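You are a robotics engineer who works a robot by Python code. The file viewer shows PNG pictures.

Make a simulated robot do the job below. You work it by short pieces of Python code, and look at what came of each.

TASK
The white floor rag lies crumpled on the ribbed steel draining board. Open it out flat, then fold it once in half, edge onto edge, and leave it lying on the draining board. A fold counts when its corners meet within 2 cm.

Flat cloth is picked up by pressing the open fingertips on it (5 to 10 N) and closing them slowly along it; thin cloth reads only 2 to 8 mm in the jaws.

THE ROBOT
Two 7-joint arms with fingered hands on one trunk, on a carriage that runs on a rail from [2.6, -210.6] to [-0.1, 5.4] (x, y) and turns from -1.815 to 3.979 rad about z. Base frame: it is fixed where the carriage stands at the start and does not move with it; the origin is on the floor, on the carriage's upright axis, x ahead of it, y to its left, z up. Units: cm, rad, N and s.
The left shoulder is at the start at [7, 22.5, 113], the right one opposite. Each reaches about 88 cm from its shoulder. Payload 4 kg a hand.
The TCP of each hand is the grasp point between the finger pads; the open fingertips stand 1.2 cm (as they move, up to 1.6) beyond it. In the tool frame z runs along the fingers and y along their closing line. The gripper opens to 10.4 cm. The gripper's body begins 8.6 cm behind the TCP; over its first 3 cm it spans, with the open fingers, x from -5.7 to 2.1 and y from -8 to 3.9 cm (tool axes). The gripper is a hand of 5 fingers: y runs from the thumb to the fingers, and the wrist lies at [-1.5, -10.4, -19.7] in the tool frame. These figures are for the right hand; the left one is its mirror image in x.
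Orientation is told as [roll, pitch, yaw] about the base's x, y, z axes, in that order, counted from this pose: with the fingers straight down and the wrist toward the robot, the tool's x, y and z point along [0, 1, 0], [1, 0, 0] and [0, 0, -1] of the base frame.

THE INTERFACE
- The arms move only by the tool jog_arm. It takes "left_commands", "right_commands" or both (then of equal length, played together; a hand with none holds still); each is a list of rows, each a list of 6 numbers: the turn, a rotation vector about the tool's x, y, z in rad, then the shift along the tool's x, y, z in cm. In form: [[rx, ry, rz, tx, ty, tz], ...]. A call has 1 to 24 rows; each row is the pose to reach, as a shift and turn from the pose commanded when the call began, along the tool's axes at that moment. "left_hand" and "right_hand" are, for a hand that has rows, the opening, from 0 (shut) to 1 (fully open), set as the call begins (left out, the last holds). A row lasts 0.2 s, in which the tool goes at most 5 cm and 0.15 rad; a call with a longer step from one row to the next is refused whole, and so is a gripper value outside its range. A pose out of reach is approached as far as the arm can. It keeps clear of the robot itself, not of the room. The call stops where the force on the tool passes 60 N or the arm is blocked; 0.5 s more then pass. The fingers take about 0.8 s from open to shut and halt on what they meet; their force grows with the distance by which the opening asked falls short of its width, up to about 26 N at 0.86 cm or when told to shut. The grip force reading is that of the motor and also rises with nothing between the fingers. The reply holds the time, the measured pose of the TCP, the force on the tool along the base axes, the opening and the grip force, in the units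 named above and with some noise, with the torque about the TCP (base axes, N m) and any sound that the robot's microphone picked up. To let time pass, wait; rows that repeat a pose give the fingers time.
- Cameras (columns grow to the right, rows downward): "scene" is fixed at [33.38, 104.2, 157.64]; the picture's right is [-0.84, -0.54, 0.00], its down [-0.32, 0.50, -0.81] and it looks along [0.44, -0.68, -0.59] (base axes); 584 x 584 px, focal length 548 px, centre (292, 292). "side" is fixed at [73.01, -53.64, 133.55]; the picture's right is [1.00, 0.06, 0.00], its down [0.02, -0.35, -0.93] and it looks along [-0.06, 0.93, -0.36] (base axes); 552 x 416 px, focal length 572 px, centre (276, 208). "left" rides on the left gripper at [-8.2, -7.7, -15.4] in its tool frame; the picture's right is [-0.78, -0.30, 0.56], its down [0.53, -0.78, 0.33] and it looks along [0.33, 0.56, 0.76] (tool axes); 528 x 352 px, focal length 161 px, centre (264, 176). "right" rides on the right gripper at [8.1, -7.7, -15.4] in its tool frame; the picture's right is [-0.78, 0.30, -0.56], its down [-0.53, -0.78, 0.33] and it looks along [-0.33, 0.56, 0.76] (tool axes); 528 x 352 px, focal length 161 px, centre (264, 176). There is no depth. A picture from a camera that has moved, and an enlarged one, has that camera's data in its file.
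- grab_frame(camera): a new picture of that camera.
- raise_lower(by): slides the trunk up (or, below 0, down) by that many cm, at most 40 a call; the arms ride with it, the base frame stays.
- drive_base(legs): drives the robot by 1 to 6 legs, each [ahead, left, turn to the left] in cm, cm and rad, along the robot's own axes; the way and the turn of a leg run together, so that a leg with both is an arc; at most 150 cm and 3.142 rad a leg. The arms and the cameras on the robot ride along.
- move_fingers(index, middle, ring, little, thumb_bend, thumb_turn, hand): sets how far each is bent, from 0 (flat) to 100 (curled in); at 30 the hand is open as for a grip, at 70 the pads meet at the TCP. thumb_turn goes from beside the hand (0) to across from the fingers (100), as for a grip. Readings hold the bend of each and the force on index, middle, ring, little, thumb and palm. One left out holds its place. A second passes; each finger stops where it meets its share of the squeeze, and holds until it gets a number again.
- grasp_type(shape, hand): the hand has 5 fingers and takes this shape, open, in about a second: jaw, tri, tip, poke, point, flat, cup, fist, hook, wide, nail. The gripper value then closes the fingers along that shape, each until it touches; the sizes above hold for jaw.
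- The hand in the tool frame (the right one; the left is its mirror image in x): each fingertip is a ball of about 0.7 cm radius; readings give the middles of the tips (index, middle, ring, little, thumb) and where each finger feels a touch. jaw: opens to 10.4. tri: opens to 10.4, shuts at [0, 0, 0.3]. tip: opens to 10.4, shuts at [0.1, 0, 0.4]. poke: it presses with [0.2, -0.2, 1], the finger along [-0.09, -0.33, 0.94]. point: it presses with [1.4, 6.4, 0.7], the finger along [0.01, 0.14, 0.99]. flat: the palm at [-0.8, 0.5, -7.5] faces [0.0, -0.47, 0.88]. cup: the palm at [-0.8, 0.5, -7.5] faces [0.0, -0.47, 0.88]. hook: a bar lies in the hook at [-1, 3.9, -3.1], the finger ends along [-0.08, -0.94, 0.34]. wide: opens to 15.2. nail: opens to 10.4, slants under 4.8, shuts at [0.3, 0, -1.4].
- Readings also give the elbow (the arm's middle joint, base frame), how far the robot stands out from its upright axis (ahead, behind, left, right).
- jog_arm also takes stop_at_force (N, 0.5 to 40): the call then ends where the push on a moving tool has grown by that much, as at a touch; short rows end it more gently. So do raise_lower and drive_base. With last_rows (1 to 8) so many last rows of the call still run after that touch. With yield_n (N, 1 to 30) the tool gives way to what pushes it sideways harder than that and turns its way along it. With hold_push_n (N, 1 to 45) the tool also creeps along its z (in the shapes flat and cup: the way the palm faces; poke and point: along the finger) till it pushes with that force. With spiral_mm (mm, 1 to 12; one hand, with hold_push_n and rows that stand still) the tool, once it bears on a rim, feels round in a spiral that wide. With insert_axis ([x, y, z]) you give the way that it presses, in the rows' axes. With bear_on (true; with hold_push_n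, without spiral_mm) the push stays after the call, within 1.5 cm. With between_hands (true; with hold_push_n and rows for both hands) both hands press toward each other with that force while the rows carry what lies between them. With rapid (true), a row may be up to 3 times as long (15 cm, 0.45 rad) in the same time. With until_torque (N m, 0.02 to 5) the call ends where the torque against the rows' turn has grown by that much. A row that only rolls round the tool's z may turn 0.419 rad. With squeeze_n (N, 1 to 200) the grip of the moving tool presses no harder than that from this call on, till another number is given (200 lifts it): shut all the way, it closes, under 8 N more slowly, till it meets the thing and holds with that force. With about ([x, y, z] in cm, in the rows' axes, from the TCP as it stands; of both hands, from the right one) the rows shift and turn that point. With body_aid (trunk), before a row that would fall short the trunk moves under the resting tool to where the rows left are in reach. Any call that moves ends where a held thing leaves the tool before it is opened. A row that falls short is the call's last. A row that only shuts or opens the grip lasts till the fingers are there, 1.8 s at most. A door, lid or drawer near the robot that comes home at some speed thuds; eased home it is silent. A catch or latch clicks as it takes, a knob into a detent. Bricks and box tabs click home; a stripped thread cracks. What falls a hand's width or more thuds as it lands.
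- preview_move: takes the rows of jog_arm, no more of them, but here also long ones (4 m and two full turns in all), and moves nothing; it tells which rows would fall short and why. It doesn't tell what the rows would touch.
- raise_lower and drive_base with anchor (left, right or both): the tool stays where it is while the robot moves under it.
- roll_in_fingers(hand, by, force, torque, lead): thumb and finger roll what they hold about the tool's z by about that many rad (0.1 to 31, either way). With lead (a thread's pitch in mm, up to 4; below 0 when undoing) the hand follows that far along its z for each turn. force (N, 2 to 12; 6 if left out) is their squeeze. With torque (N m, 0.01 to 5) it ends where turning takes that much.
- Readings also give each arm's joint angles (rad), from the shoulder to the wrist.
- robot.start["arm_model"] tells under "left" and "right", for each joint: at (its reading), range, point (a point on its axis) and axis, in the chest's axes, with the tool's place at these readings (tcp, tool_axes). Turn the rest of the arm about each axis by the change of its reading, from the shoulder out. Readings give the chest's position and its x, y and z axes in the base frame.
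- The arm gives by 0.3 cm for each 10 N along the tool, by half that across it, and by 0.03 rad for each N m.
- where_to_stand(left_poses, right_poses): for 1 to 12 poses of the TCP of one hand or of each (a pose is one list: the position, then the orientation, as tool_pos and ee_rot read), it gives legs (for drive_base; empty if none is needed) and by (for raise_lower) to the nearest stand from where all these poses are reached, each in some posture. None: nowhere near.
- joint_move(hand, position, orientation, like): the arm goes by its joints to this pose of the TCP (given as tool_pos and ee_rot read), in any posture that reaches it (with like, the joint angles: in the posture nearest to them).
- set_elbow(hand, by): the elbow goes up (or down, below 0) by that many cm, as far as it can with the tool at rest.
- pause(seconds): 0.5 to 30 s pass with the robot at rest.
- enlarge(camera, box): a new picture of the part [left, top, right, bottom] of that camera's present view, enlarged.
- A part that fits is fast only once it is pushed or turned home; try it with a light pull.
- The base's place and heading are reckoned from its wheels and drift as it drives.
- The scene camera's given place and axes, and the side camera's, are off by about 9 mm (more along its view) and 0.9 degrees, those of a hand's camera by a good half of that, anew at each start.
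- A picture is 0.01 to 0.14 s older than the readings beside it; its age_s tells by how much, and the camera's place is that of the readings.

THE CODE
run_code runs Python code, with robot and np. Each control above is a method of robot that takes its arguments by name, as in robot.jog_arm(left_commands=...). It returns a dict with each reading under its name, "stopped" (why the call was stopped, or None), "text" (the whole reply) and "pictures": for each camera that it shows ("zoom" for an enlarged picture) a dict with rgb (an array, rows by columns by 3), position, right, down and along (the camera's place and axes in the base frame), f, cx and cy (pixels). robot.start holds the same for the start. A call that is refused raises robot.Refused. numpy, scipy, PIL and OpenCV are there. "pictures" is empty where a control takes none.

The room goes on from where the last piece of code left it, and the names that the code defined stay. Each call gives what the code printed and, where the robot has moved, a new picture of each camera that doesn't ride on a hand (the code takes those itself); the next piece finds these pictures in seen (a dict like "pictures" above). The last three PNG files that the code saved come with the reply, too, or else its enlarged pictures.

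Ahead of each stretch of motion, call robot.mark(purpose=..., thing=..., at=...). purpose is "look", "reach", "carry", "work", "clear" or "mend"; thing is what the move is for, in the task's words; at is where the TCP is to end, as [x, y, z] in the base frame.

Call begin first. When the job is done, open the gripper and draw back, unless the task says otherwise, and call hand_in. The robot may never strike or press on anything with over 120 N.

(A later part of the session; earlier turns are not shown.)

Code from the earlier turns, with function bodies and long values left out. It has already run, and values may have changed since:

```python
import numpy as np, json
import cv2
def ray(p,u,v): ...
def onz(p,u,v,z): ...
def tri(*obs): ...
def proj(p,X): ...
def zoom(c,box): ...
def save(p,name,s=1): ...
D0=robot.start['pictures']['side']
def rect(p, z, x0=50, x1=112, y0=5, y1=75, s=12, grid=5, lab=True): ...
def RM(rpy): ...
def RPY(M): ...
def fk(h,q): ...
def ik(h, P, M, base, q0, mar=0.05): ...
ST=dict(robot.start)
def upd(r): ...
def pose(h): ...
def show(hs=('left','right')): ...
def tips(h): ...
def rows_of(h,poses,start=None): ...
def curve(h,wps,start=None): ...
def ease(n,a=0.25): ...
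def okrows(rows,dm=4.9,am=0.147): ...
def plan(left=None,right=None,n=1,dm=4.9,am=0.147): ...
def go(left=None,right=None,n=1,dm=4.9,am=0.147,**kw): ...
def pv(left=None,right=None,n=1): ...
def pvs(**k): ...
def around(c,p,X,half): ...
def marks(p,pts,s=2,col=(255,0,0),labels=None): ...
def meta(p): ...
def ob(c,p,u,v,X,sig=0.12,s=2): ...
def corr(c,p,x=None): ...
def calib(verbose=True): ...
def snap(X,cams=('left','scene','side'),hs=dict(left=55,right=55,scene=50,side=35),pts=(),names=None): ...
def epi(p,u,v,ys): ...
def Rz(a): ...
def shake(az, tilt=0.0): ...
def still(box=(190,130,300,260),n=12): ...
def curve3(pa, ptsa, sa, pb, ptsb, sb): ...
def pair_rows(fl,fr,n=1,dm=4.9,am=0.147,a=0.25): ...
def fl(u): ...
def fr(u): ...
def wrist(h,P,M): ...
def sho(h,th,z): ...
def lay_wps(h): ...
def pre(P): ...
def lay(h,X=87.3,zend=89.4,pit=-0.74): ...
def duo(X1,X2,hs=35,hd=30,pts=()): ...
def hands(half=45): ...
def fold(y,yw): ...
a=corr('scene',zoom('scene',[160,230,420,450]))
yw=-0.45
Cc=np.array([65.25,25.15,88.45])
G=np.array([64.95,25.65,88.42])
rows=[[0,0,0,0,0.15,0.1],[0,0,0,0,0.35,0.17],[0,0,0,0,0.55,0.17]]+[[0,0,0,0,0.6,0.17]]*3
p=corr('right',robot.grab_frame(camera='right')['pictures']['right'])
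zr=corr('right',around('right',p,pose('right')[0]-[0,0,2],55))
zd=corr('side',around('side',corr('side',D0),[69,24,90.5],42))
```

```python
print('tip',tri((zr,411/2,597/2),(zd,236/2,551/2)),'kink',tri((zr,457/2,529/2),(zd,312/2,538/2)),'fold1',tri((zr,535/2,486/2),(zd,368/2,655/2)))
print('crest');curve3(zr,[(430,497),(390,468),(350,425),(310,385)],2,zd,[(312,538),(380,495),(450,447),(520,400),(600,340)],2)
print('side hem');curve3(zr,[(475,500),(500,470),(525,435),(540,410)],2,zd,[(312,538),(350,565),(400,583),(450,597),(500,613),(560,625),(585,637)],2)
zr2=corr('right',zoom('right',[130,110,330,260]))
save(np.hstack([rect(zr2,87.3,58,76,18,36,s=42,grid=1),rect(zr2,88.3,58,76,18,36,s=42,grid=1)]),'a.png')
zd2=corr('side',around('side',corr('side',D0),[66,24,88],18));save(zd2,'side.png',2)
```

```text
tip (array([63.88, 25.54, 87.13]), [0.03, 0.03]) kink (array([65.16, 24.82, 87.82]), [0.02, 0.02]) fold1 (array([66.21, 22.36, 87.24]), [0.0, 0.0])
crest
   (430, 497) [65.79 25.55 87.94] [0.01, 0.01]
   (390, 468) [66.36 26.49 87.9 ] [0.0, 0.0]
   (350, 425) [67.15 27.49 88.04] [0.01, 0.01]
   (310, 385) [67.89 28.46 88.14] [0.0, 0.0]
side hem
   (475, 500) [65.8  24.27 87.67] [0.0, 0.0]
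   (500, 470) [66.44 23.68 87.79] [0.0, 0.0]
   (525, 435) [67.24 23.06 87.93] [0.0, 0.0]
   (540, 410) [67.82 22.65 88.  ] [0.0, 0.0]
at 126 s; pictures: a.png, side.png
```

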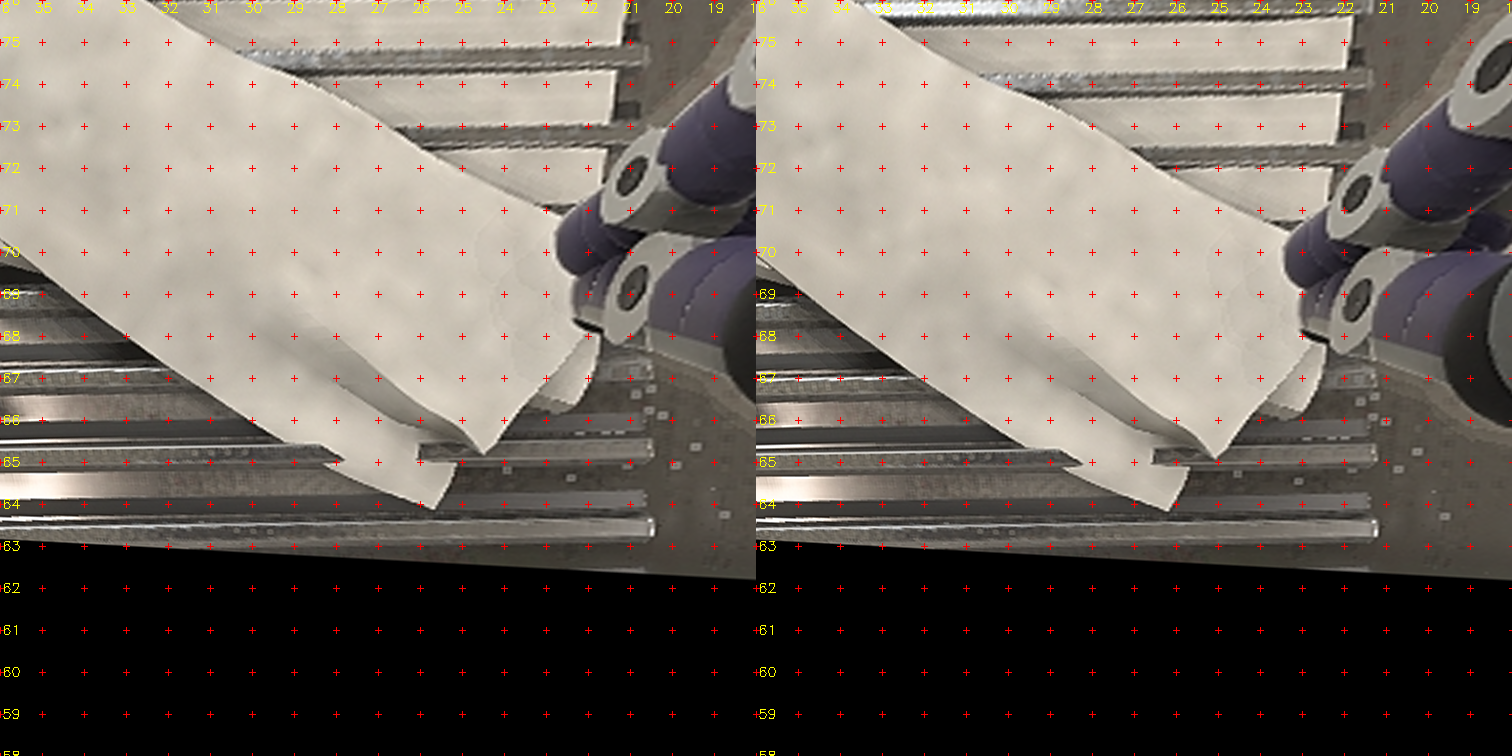

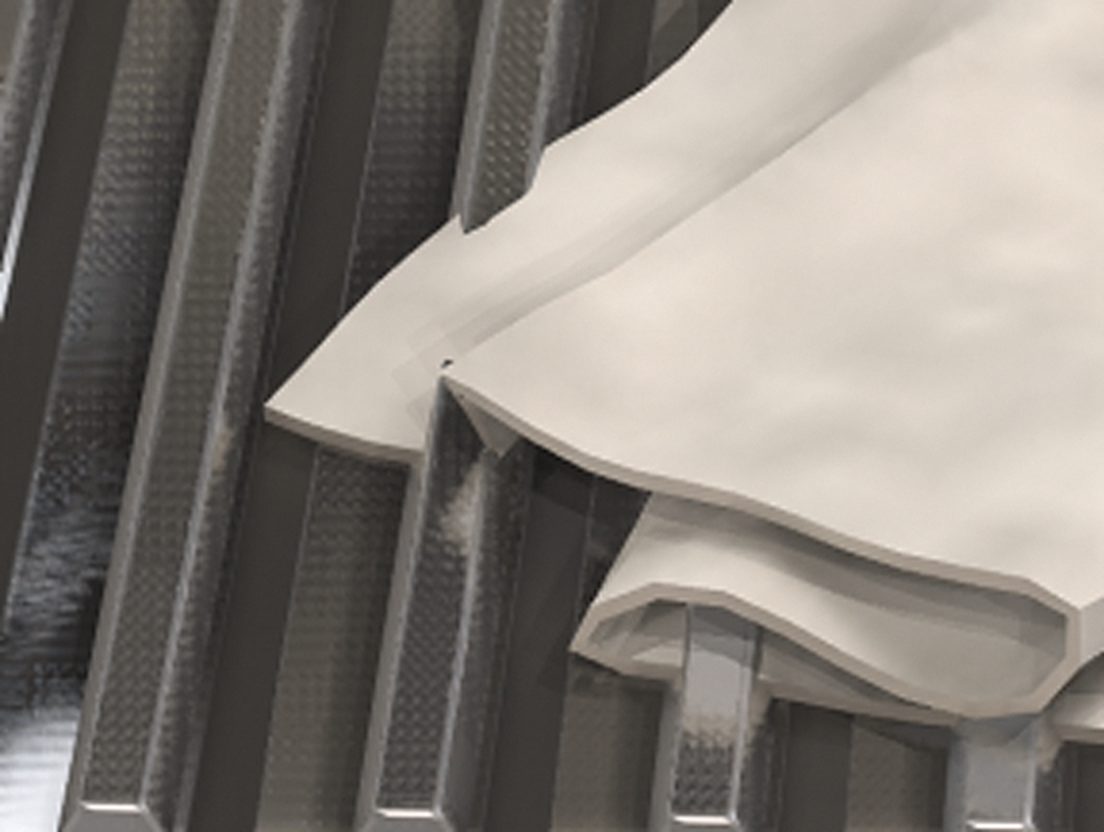

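```python
print('lower fold line',[onz(a,u/2,v/2,87.3) for u,v in((375,905),(500,818),(600,748),(655,710))])
yw=0.9;yt=np.array([np.cos(yw),np.sin(yw),0]);xt=np.array([-np.sin(yw),np.cos(yw),0])
T0=np.array([64.45,25.8,0]);G=T0+2.95*yt+[0,0,88.6]
print('TCP',G,'index',G+2.85*yt+0.6*xt,'middle',G+2.95*yt-1.1*xt,'thumb end',T0+4.9*yt)
OG2=[0,-0.03,yw]
wr=[(G+[0,0,2.5],OG2),(G,None)]
print(pvs(right=wr,n=10))
Gf=G+2.2*yt-[0,0,0.3]
seq=wr+[(Gf,OG2),(Gf+[1.5,-1,5],[0,-0.08,0.85]),([75,24.5,96],[0,-0.25,0.7]),([81,22.8,94],[0,-0.4,0.55]),([85,22,89.6],[0,-0.55,0.45])]
print(robot.preview_move(right_commands=rows_of('right',[(P,RM(o if o is not None else OG2)) for P,o in seq]))['text'])
im=rect(zr2,87.3,58,76,18,36,s=50,grid=1)
for X in (T0,G+2.85*yt+0.6*xt,G+2.95*yt-1.1*xt,G+2.95*yt-2.75*xt,T0+4.9*yt): cv2.circle(im,(int((36-X[1])*50),int((76-X[0])*50)),36,(0,0,255),1)
save(im,'a.png')
```

```text
lower fold line [array([74.42, 54.78, 87.3 ]), array([72.99, 48.69, 87.3 ]), array([71.78, 43.45, 87.3 ]), array([71.06, 40.45, 87.3 ])]
TCP [66.28 28.11 88.6 ] index [67.59 30.72 88.6 ] middle [68.98 29.74 88.6 ] thumb end [67.5  29.64  0.  ]
(12, 'every row is in reach')
right hand would fall short: row 3 (row 3: joint 7 at its end (1 is at the shoulder); short by 0.3 cm and 0.0 rad; another posture of the arm reaches the last pose; with body_aid the robot looks for a place from which the rows are in reach)
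right fingertips at the last pose, as now bent (base frame): [[85.0, 22.4, 89.5], [85.9, 20.9, 89.6], [86.5, 19.4, 89.9], [86.8, 17.8, 91.0], [84.8, 21.5, 89.2]]
at 128 s; pictures: scene, side, a.png
```

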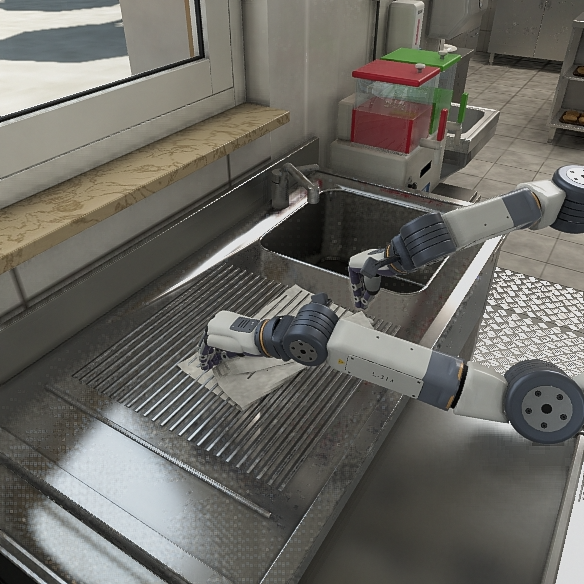

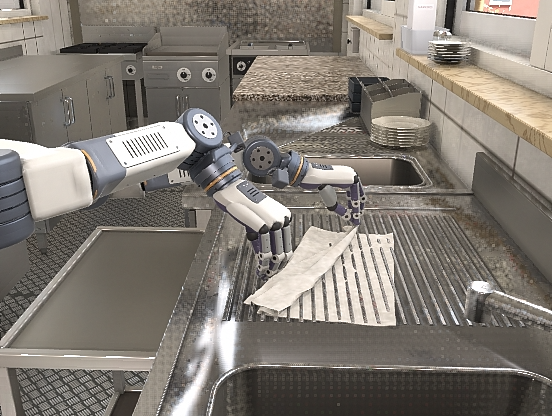

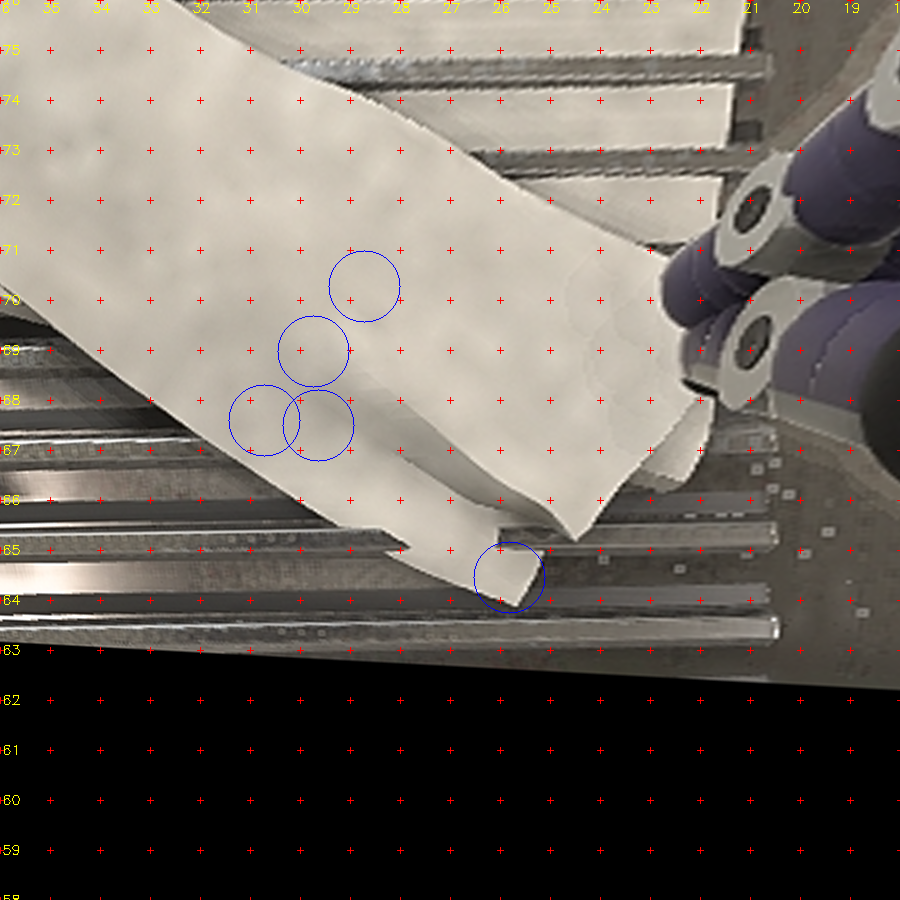

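```python
yw=0.85;yt=np.array([np.cos(yw),np.sin(yw),0]);xt=np.array([-np.sin(yw),np.cos(yw),0])
T0=np.array([64.55,26.05,0]);G=T0+2.92*yt+[0,0,88.65];OG2=[0,-0.03,yw]
wr=[(G+[0,0,2.3],OG2),(G,None)]
print(pvs(right=wr+[(G+1.8*yt-[0,0,0.4],None)],n=10))
robot.mark(purpose='mend',thing='white floor rag',at=list(G))
r=go(right=wr,n=12,right_hand=0.42);show(['right'])
r=upd(robot.jog_arm(right_commands=[[0]*6]*3,hold_push_n=6));show(['right']);print(tips('right'),ST.get('right_touch'))
p=corr('right',robot.grab_frame(camera='right')['pictures']['right']);zr=corr('right',around('right',p,pose('right')[0],48))
zd=corr('side',around('side',corr('side',D0),[66,27,89.5],32))
save(marks(zr,[]),'right.png');save(marks(zd,[]),'side.png')
```

```text
(12, 'every row is in reach')
t 132.8 stopped None base [0.04, 5.54, 0.139] chest [-0.02, 5.4, 110.61]
right [66.49, 28.1, 88.68] [-0.002, -0.035, 0.847] F [-0.3, 0.2, -1.3] w 4.25 gf 0.0 ff [0.1, 0.0, 0.0, 0.0, 0.0, 0.0] q [1.485, -0.028, -1.491, 0.904, -1.866, 0.925, -2.864] el [43.01, -8.23, 107.62]
t 133.7 stopped None base [0.04, 5.54, 0.139] chest [-0.03, 5.31, 110.65]
right [66.49, 28.06, 88.34] [-0.004, -0.034, 0.847] F [0.0, -0.2, 5.2] w 4.29 gf 0.1 ff [0.0, 0.0, 0.0, 0.0, 0.0, 0.0] q [1.48, -0.03, -1.494, 0.901, -1.869, 0.918, -2.862] el [43.03, -8.02, 107.65]
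[[67.98 30.64 88.02]
 [69.2  29.52 88.12]
 [70.44 28.4  88.41]
 [71.66 27.56 89.65]
 [64.47 25.83 87.9 ]] [None, None, None, None, [0.27, -1.3, 1.33]]
at 134 s; pictures: scene, side, right.png, side.png
```

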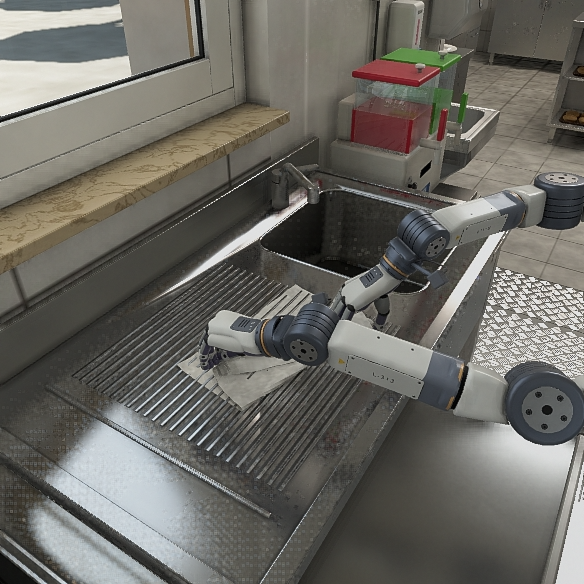

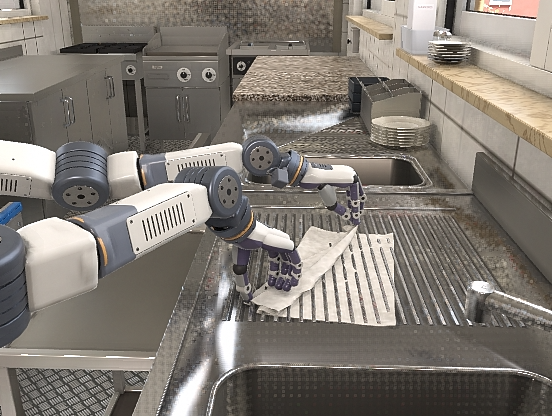

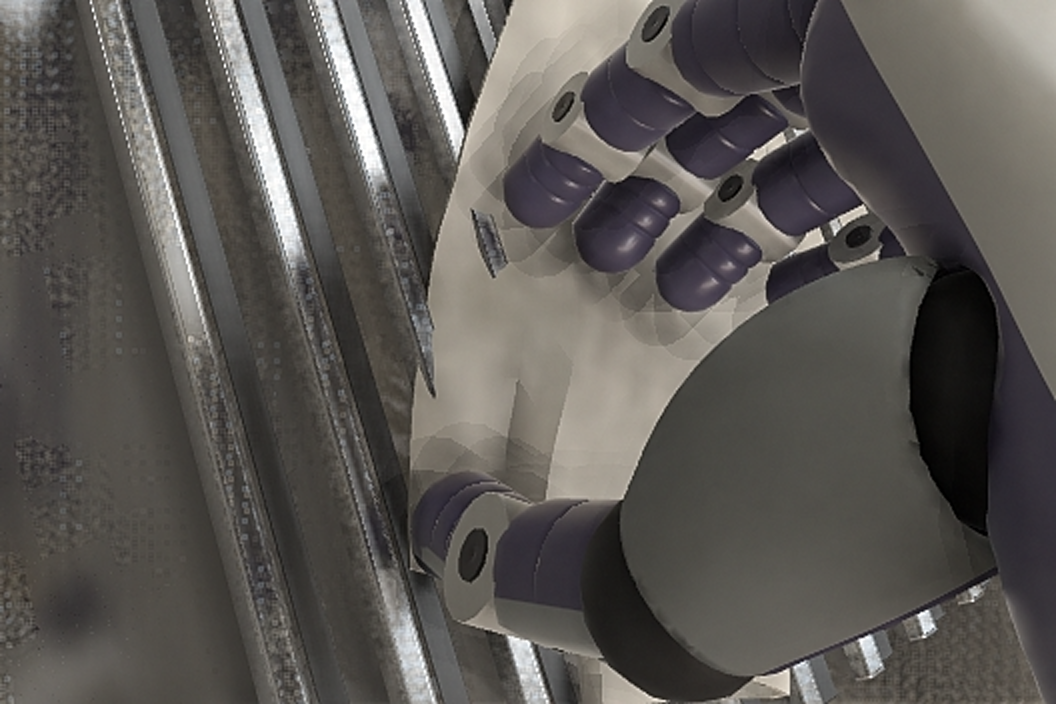

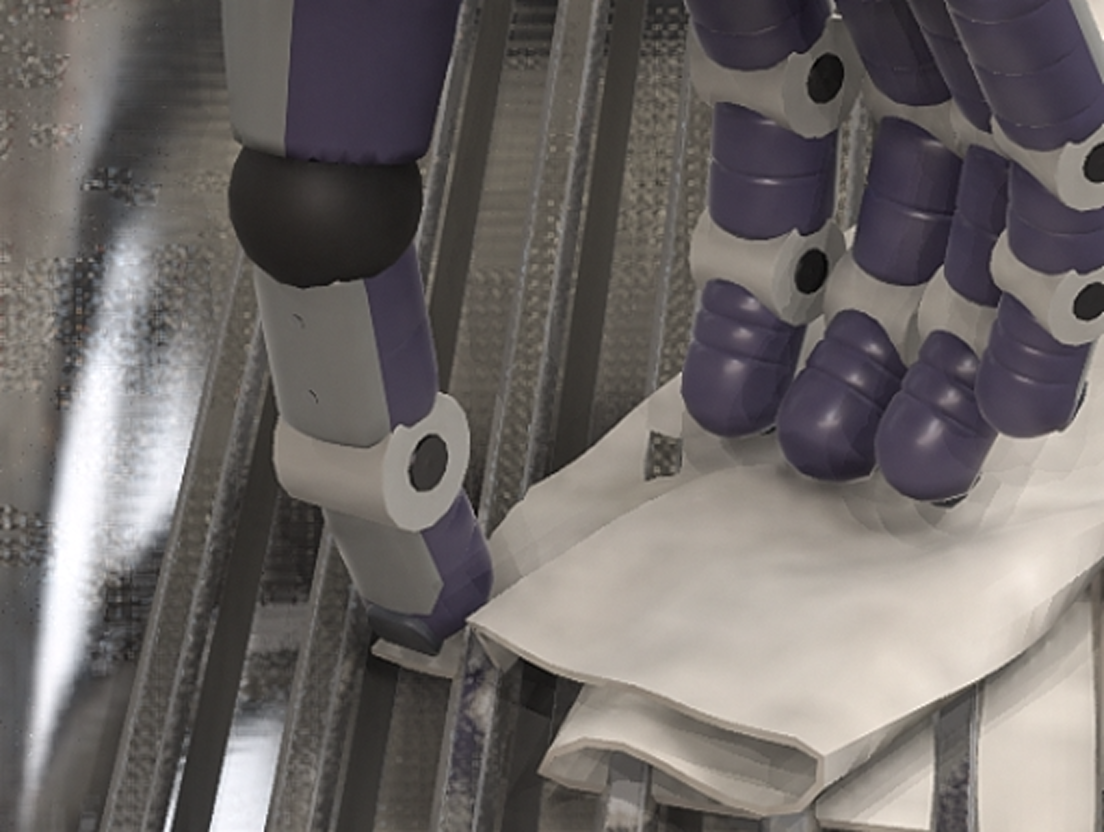

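```python
robot.mark(purpose='mend',thing='white floor rag',at=list(G+1.8*yt))
rows=[[0.018,0,0,0,min(1.8,0.225*(i+1)),0] for i in range(10)]
r=upd(robot.jog_arm(right_commands=rows,right_hand=0,squeeze_n=7.9,hold_push_n=6));show(['right']);print(ST['right_bend'],ST['right_fingertips'])
p=corr('right',robot.grab_frame(camera='right')['pictures']['right']);zr=corr('right',around('right',p,pose('right')[0],40))
zd=corr('side',around('side',corr('side',D0),[67,28,89.5],30))
save(marks(zr,[]),'right.png');save(marks(zd,[]),'side.png')
```

```text
t 136.1 stopped None base [0.04, 5.54, 0.139] chest [-0.03, 5.3, 110.64]
right [67.51, 29.37, 88.34] [-0.001, -0.02, 0.849] F [-1.1, -0.4, 5.9] w 0.01 gf 8.2 ff [0.1, 0.0, 0.1, 0.0, 0.0, 0.0] q [1.484, -0.127, -1.47, 0.717, -1.815, 0.922, -2.976] el [42.21, -4.94, 108.03]
[69.0, 71.0, 72.0, 72.0, 70.0, 100.0] [[0.6, 0.28, 0.36], [-1.13, 0.46, 0.44], [-2.83, 0.02, 0.0], [-4.29, 0.22, -1.14], [-0.06, -0.92, 0.44]]
at 136 s; pictures: scene, side, right.png, side.png
```

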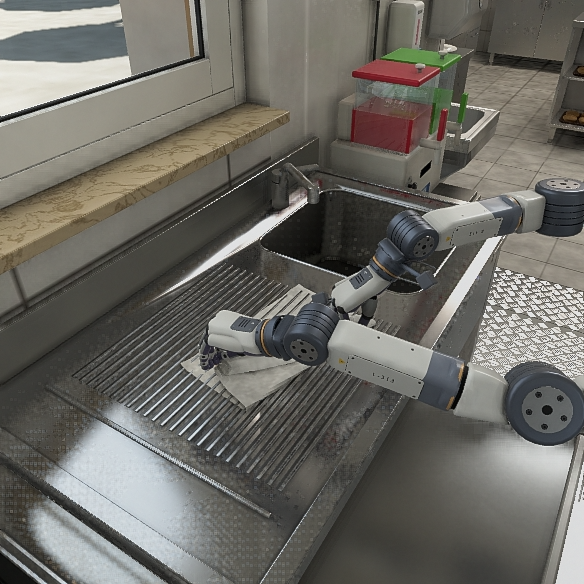

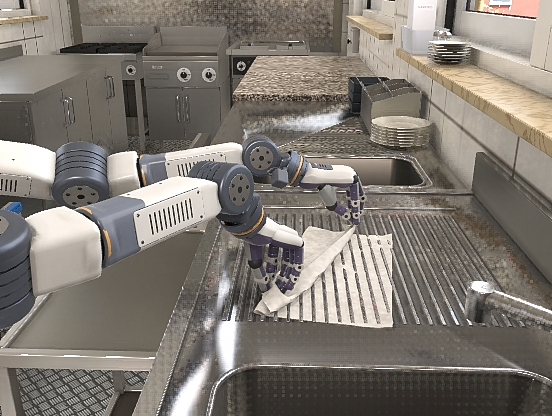

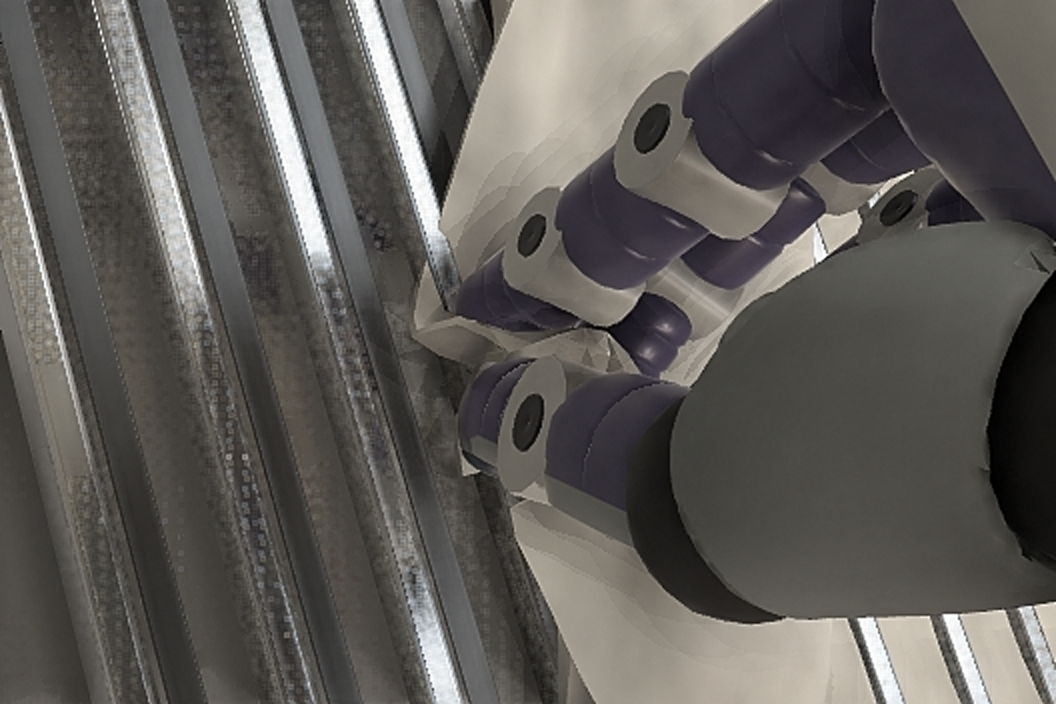

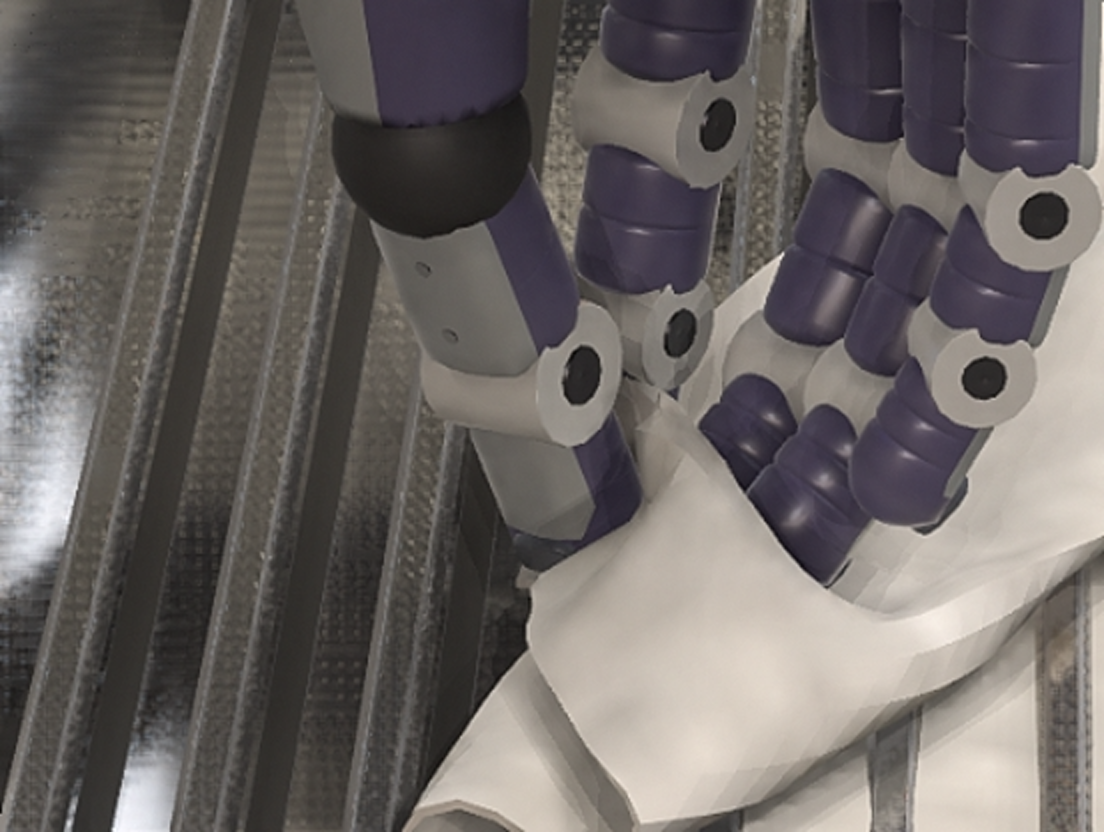

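```python
robot.mark(purpose='mend',thing='white floor rag',at=[70,27.5,94.5])
wr=[([67.8,29.2,90.6],[0,-0.03,0.8]),([70,27.5,94.5],[0,-0.1,0.68])]
print(pvs(right=wr,n=7))
r=go(right=wr,n=7);show(['right']);print(ST['right_bend'],ST['right_fingertips'],ST['left_fingertips'])
p=corr('right',robot.grab_frame(camera='right')['pictures']['right']);zr=corr('right',around('right',p,pose('right')[0]-[0,0,2],60))
zd=corr('side',around('side',corr('side',D0),[75,30,91],62))
save(marks(zr,[]),'right.png');save(marks(zd,[]),'side.png')
```

```text
(7, 'every row is in reach')
t 138.0 stopped None base [0.04, 5.54, 0.139] chest [-0.05, 5.3, 110.59]
right [70.06, 27.51, 94.17] [-0.001, -0.09, 0.678] F [-0.1, -0.6, -0.1] w 0.01 gf 7.3 ff [0.1, 0.0, 0.1, 0.0, 0.1, 0.0] q [1.578, -0.061, -1.491, 0.812, -1.897, 0.944, -2.726] el [42.89, -7.26, 110.84]
[68.0, 71.0, 72.0, 72.0, 70.0, 100.0] [[0.67, 0.36, 0.54], [-1.13, 0.46, 0.44], [-2.83, 0.02, 0.0], [-4.29, 0.22, -1.14], [0.01, -0.82, 0.46]] [[-0.63, -0.22, 0.27], [1.19, -0.43, 0.2], [2.74, -0.07, -0.01], [4.33, 0.26, -1.19], [0.08, -0.39, -0.03]]
at 138 s; pictures: scene, side, right.png, side.png
```

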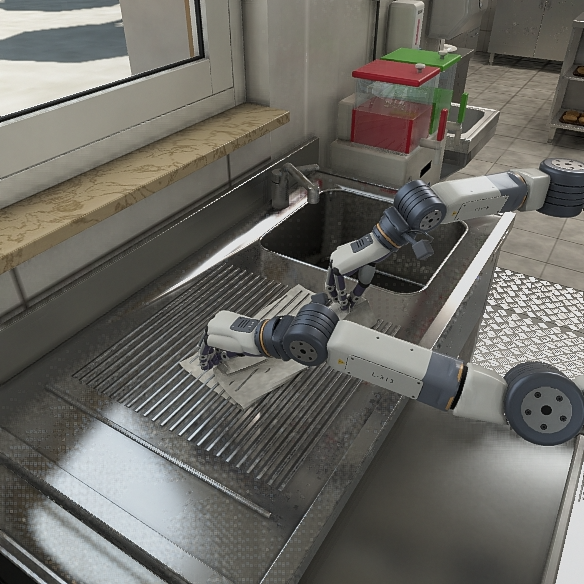

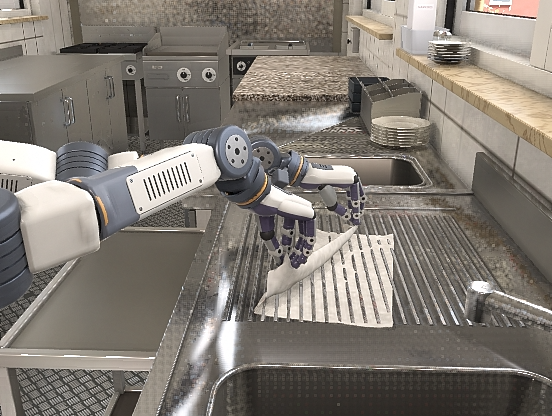

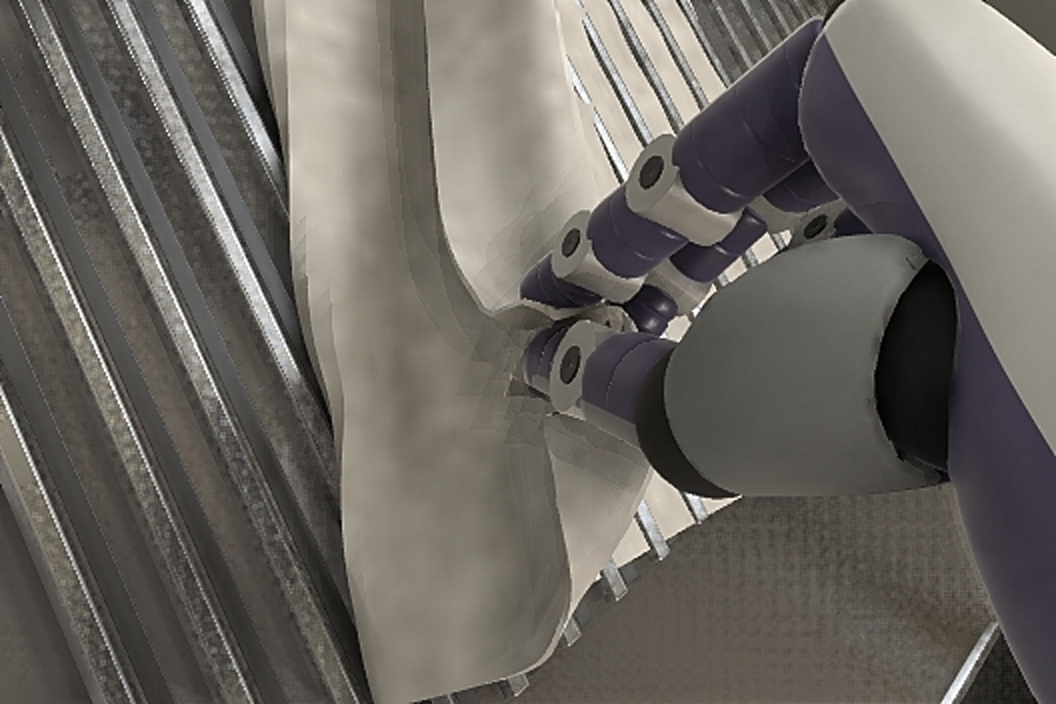

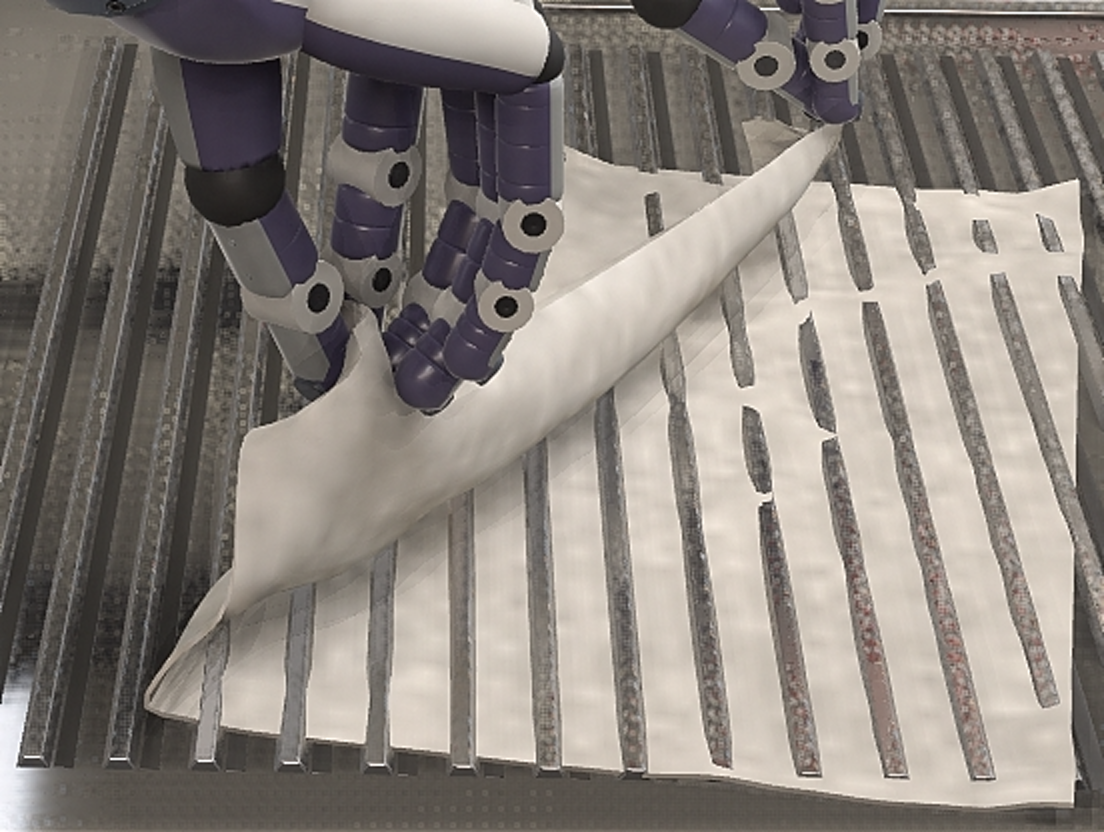

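```python
print(onz(zd,1080/2,180/2,88.05),onz(zd,1074/2,804/2,87.55),'fold right end',onz(zd,147/2,708/2,87.3))
ZZ=duo([87,51.5,88.5],[86,20,88],hs=42,hd=36)
```

```text
[90.78 52.22 88.05] [86.07 19.12 87.55] fold right end [65.76 22.37 87.3 ]
at 138 s; pictures: scene.png, side.png
```

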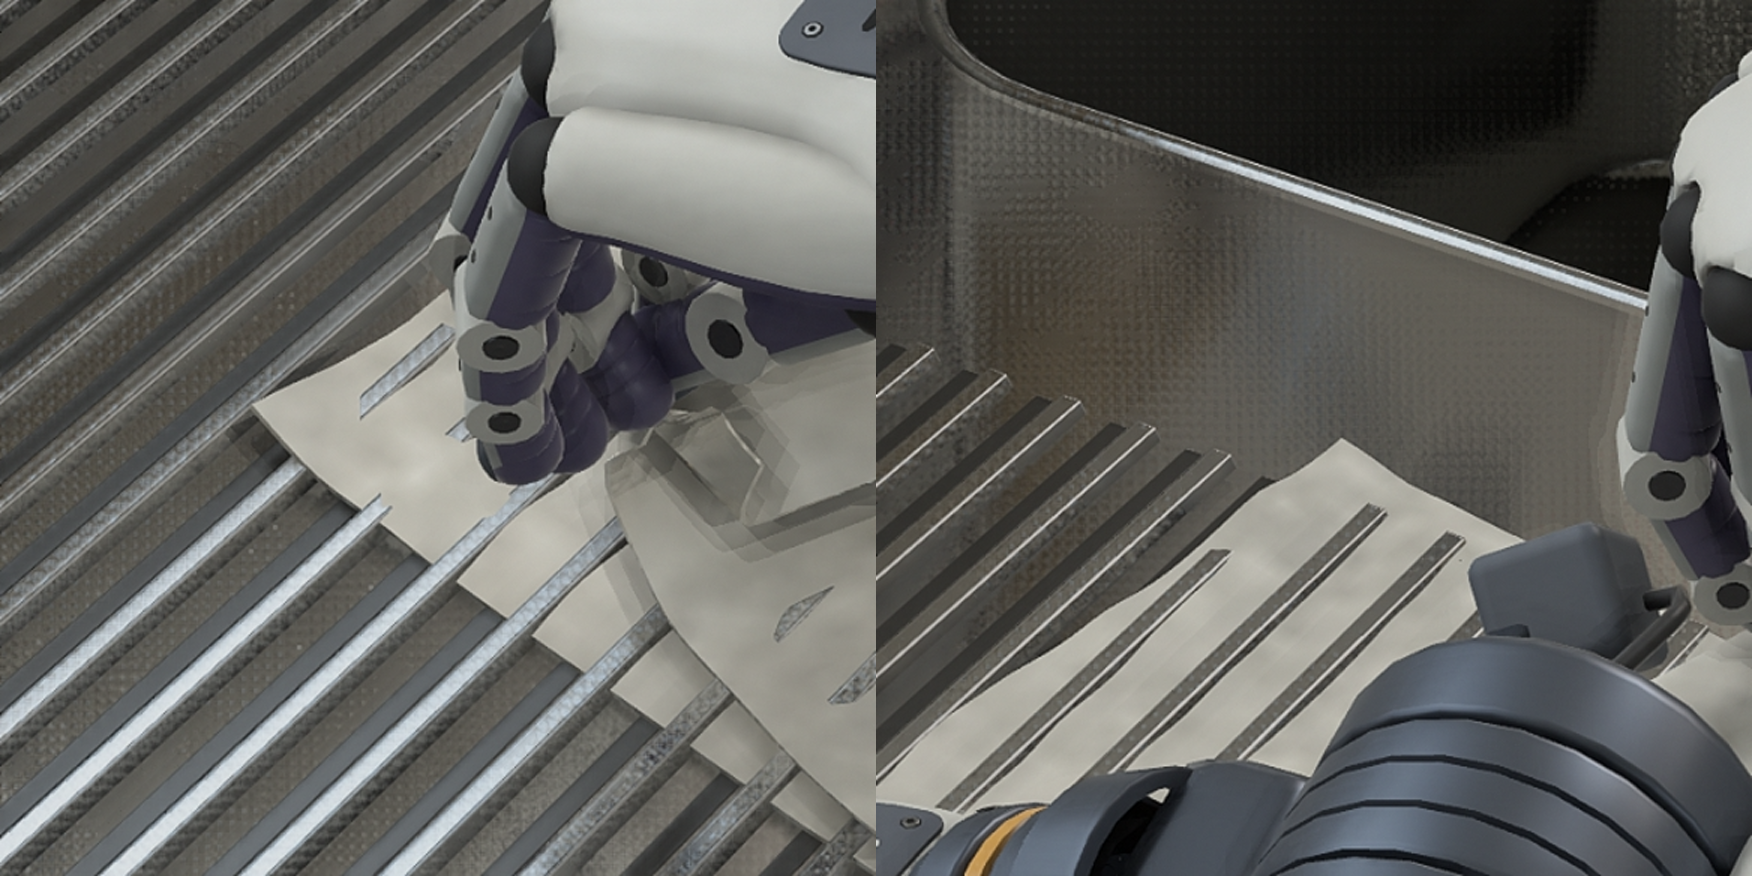

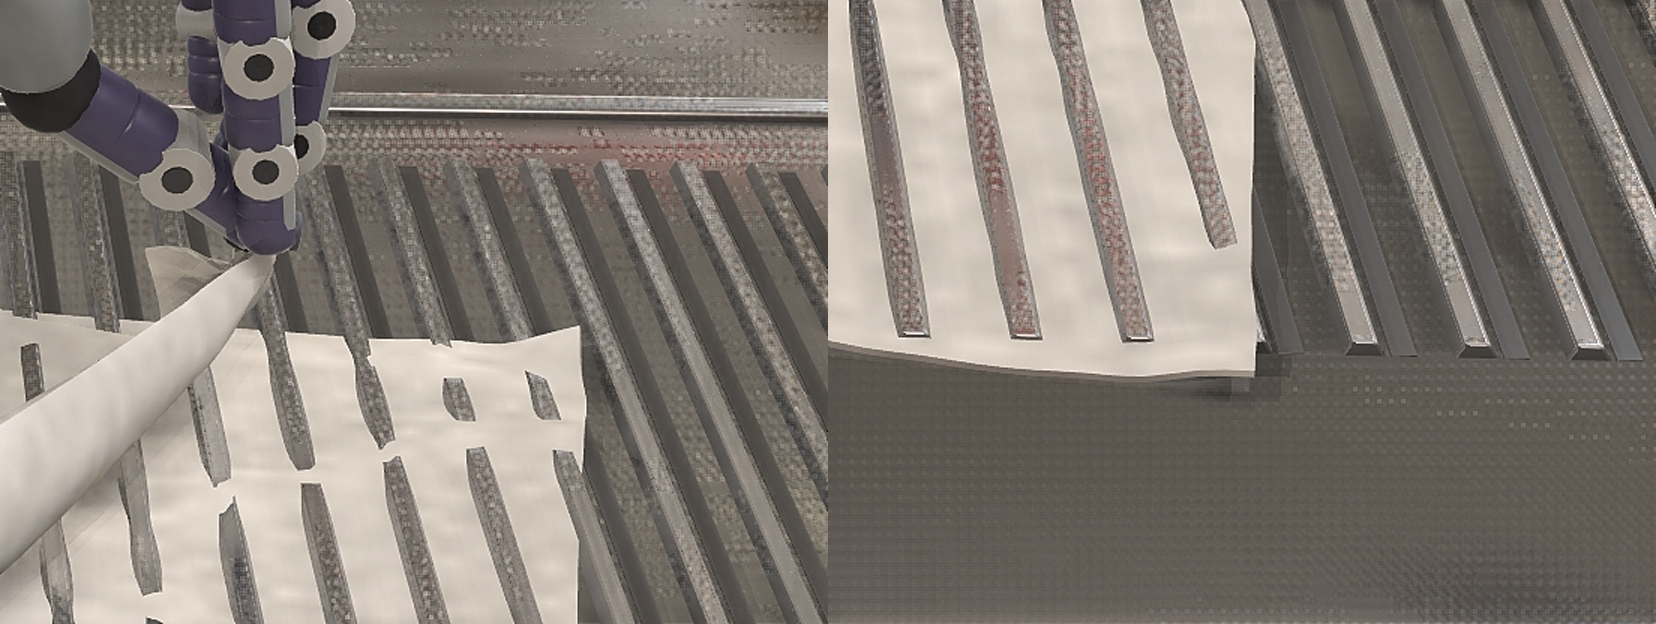

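```python
wl=[([84.7,50.5,93.2],[0,-0.6,0.17]),([86.1,50.9,95],[0,-0.72,0.22])]
wr=[([77,25.9,96],[0,-0.3,0.6]),([83.2,24.7,95],[0,-0.52,0.55])]
p=plan(left=wl,right=wr,n=13);print(robot.preview_move(**p)['text'].split('left fingertips')[0])
cl=curve('left',wl)[0];cr=curve('right',wr)[0];print([round(float(np.linalg.norm(cl(u)[0]-cr(u)[0])),1) for u in np.linspace(0,1,7)])
```

```text
every row is in reach

[26.2, 26.1, 26.0, 25.9, 26.0, 26.1, 26.4]
at 138 s; pictures: scene, side
```

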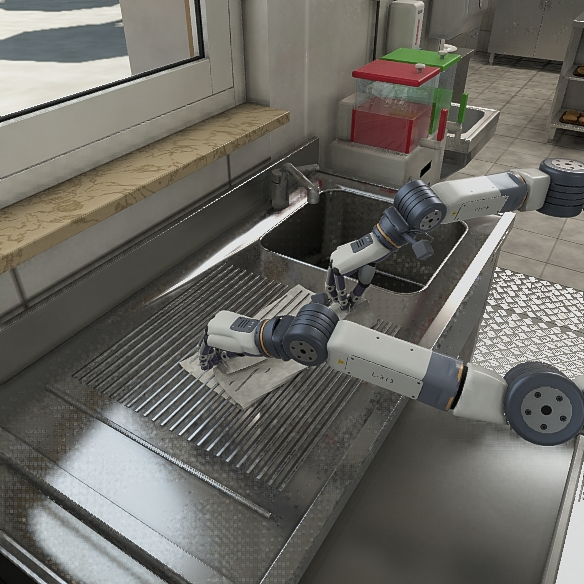

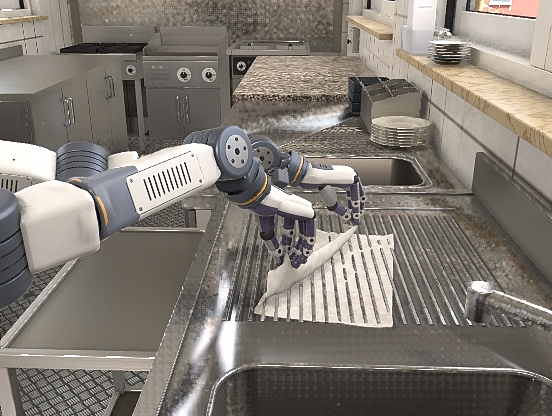

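```python
robot.mark(purpose='work',thing='white floor rag',at=[83.2,24.7,90.6])
r=upd(robot.jog_arm(**p));show()
r=upd(robot.raise_lower(by=-4.4));show();print(ST['left_fingertips'],ST['right_fingertips'])
HH=hands(60);ZZ=duo([87,51,89],[84,22.5,89],hs=42,hd=36)
```

```text
t 141.0 stopped None base [0.04, 5.54, 0.139] chest [-0.05, 5.33, 110.59]
left [86.21, 50.94, 94.97] [0.008, -0.717, 0.221] F [-0.7, -1.2, -0.3] w 0.0 gf 25.4 ff [0.0, 0.1, 0.1, 0.1, 0.1, 0.1] q [1.243, 0.262, -0.449, 0.475, 0.356, -0.307, 0.15] el [34.56, 41.12, 101.7]
right [83.21, 24.68, 95.02] [0.0, -0.523, 0.555] F [0.1, 0.7, -0.4] w 0.01 gf 8.1 ff [0.0, 0.0, 0.0, 0.1, 0.0, 0.0] q [1.492, -0.106, -1.496, 0.464, -2.056, 0.401, -2.733] el [42.05, -5.65, 108.34]
t 142.2 stopped None base [0.04, 5.54, 0.139] chest [-0.1, 5.31, 106.35]
left [86.16, 50.97, 90.54] [0.008, -0.717, 0.221] F [0.1, -0.4, -0.8] w 0.0 gf 25.6 ff [0.0, 0.0, 0.1, 0.0, 0.0, 0.1] q [1.244, 0.262, -0.457, 0.469, 0.36, -0.304, 0.155] el [34.39, 41.14, 97.06]
right [83.34, 24.77, 90.7] [0.0, -0.523, 0.555] F [-0.3, -0.1, 0.1] w 0.01 gf 8.0 ff [0.0, 0.0, 0.1, 0.1, 0.0, 0.0] q [1.487, -0.11, -1.471, 0.456, -2.066, 0.403, -2.751] el [42.55, -5.54, 103.64]
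[[-0.63, -0.22, 0.27], [1.19, -0.43, 0.2], [2.74, -0.07, -0.01], [4.33, 0.26, -1.19], [0.08, -0.39, -0.03]] [[0.67, 0.36, 0.54], [-1.13, 0.46, 0.44], [-2.83, 0.02, 0.0], [-4.29, 0.22, -1.14], [0.01, -0.82, 0.46]]
at 142 s; pictures: scene, side, hands.png, scene.png, side.png
```

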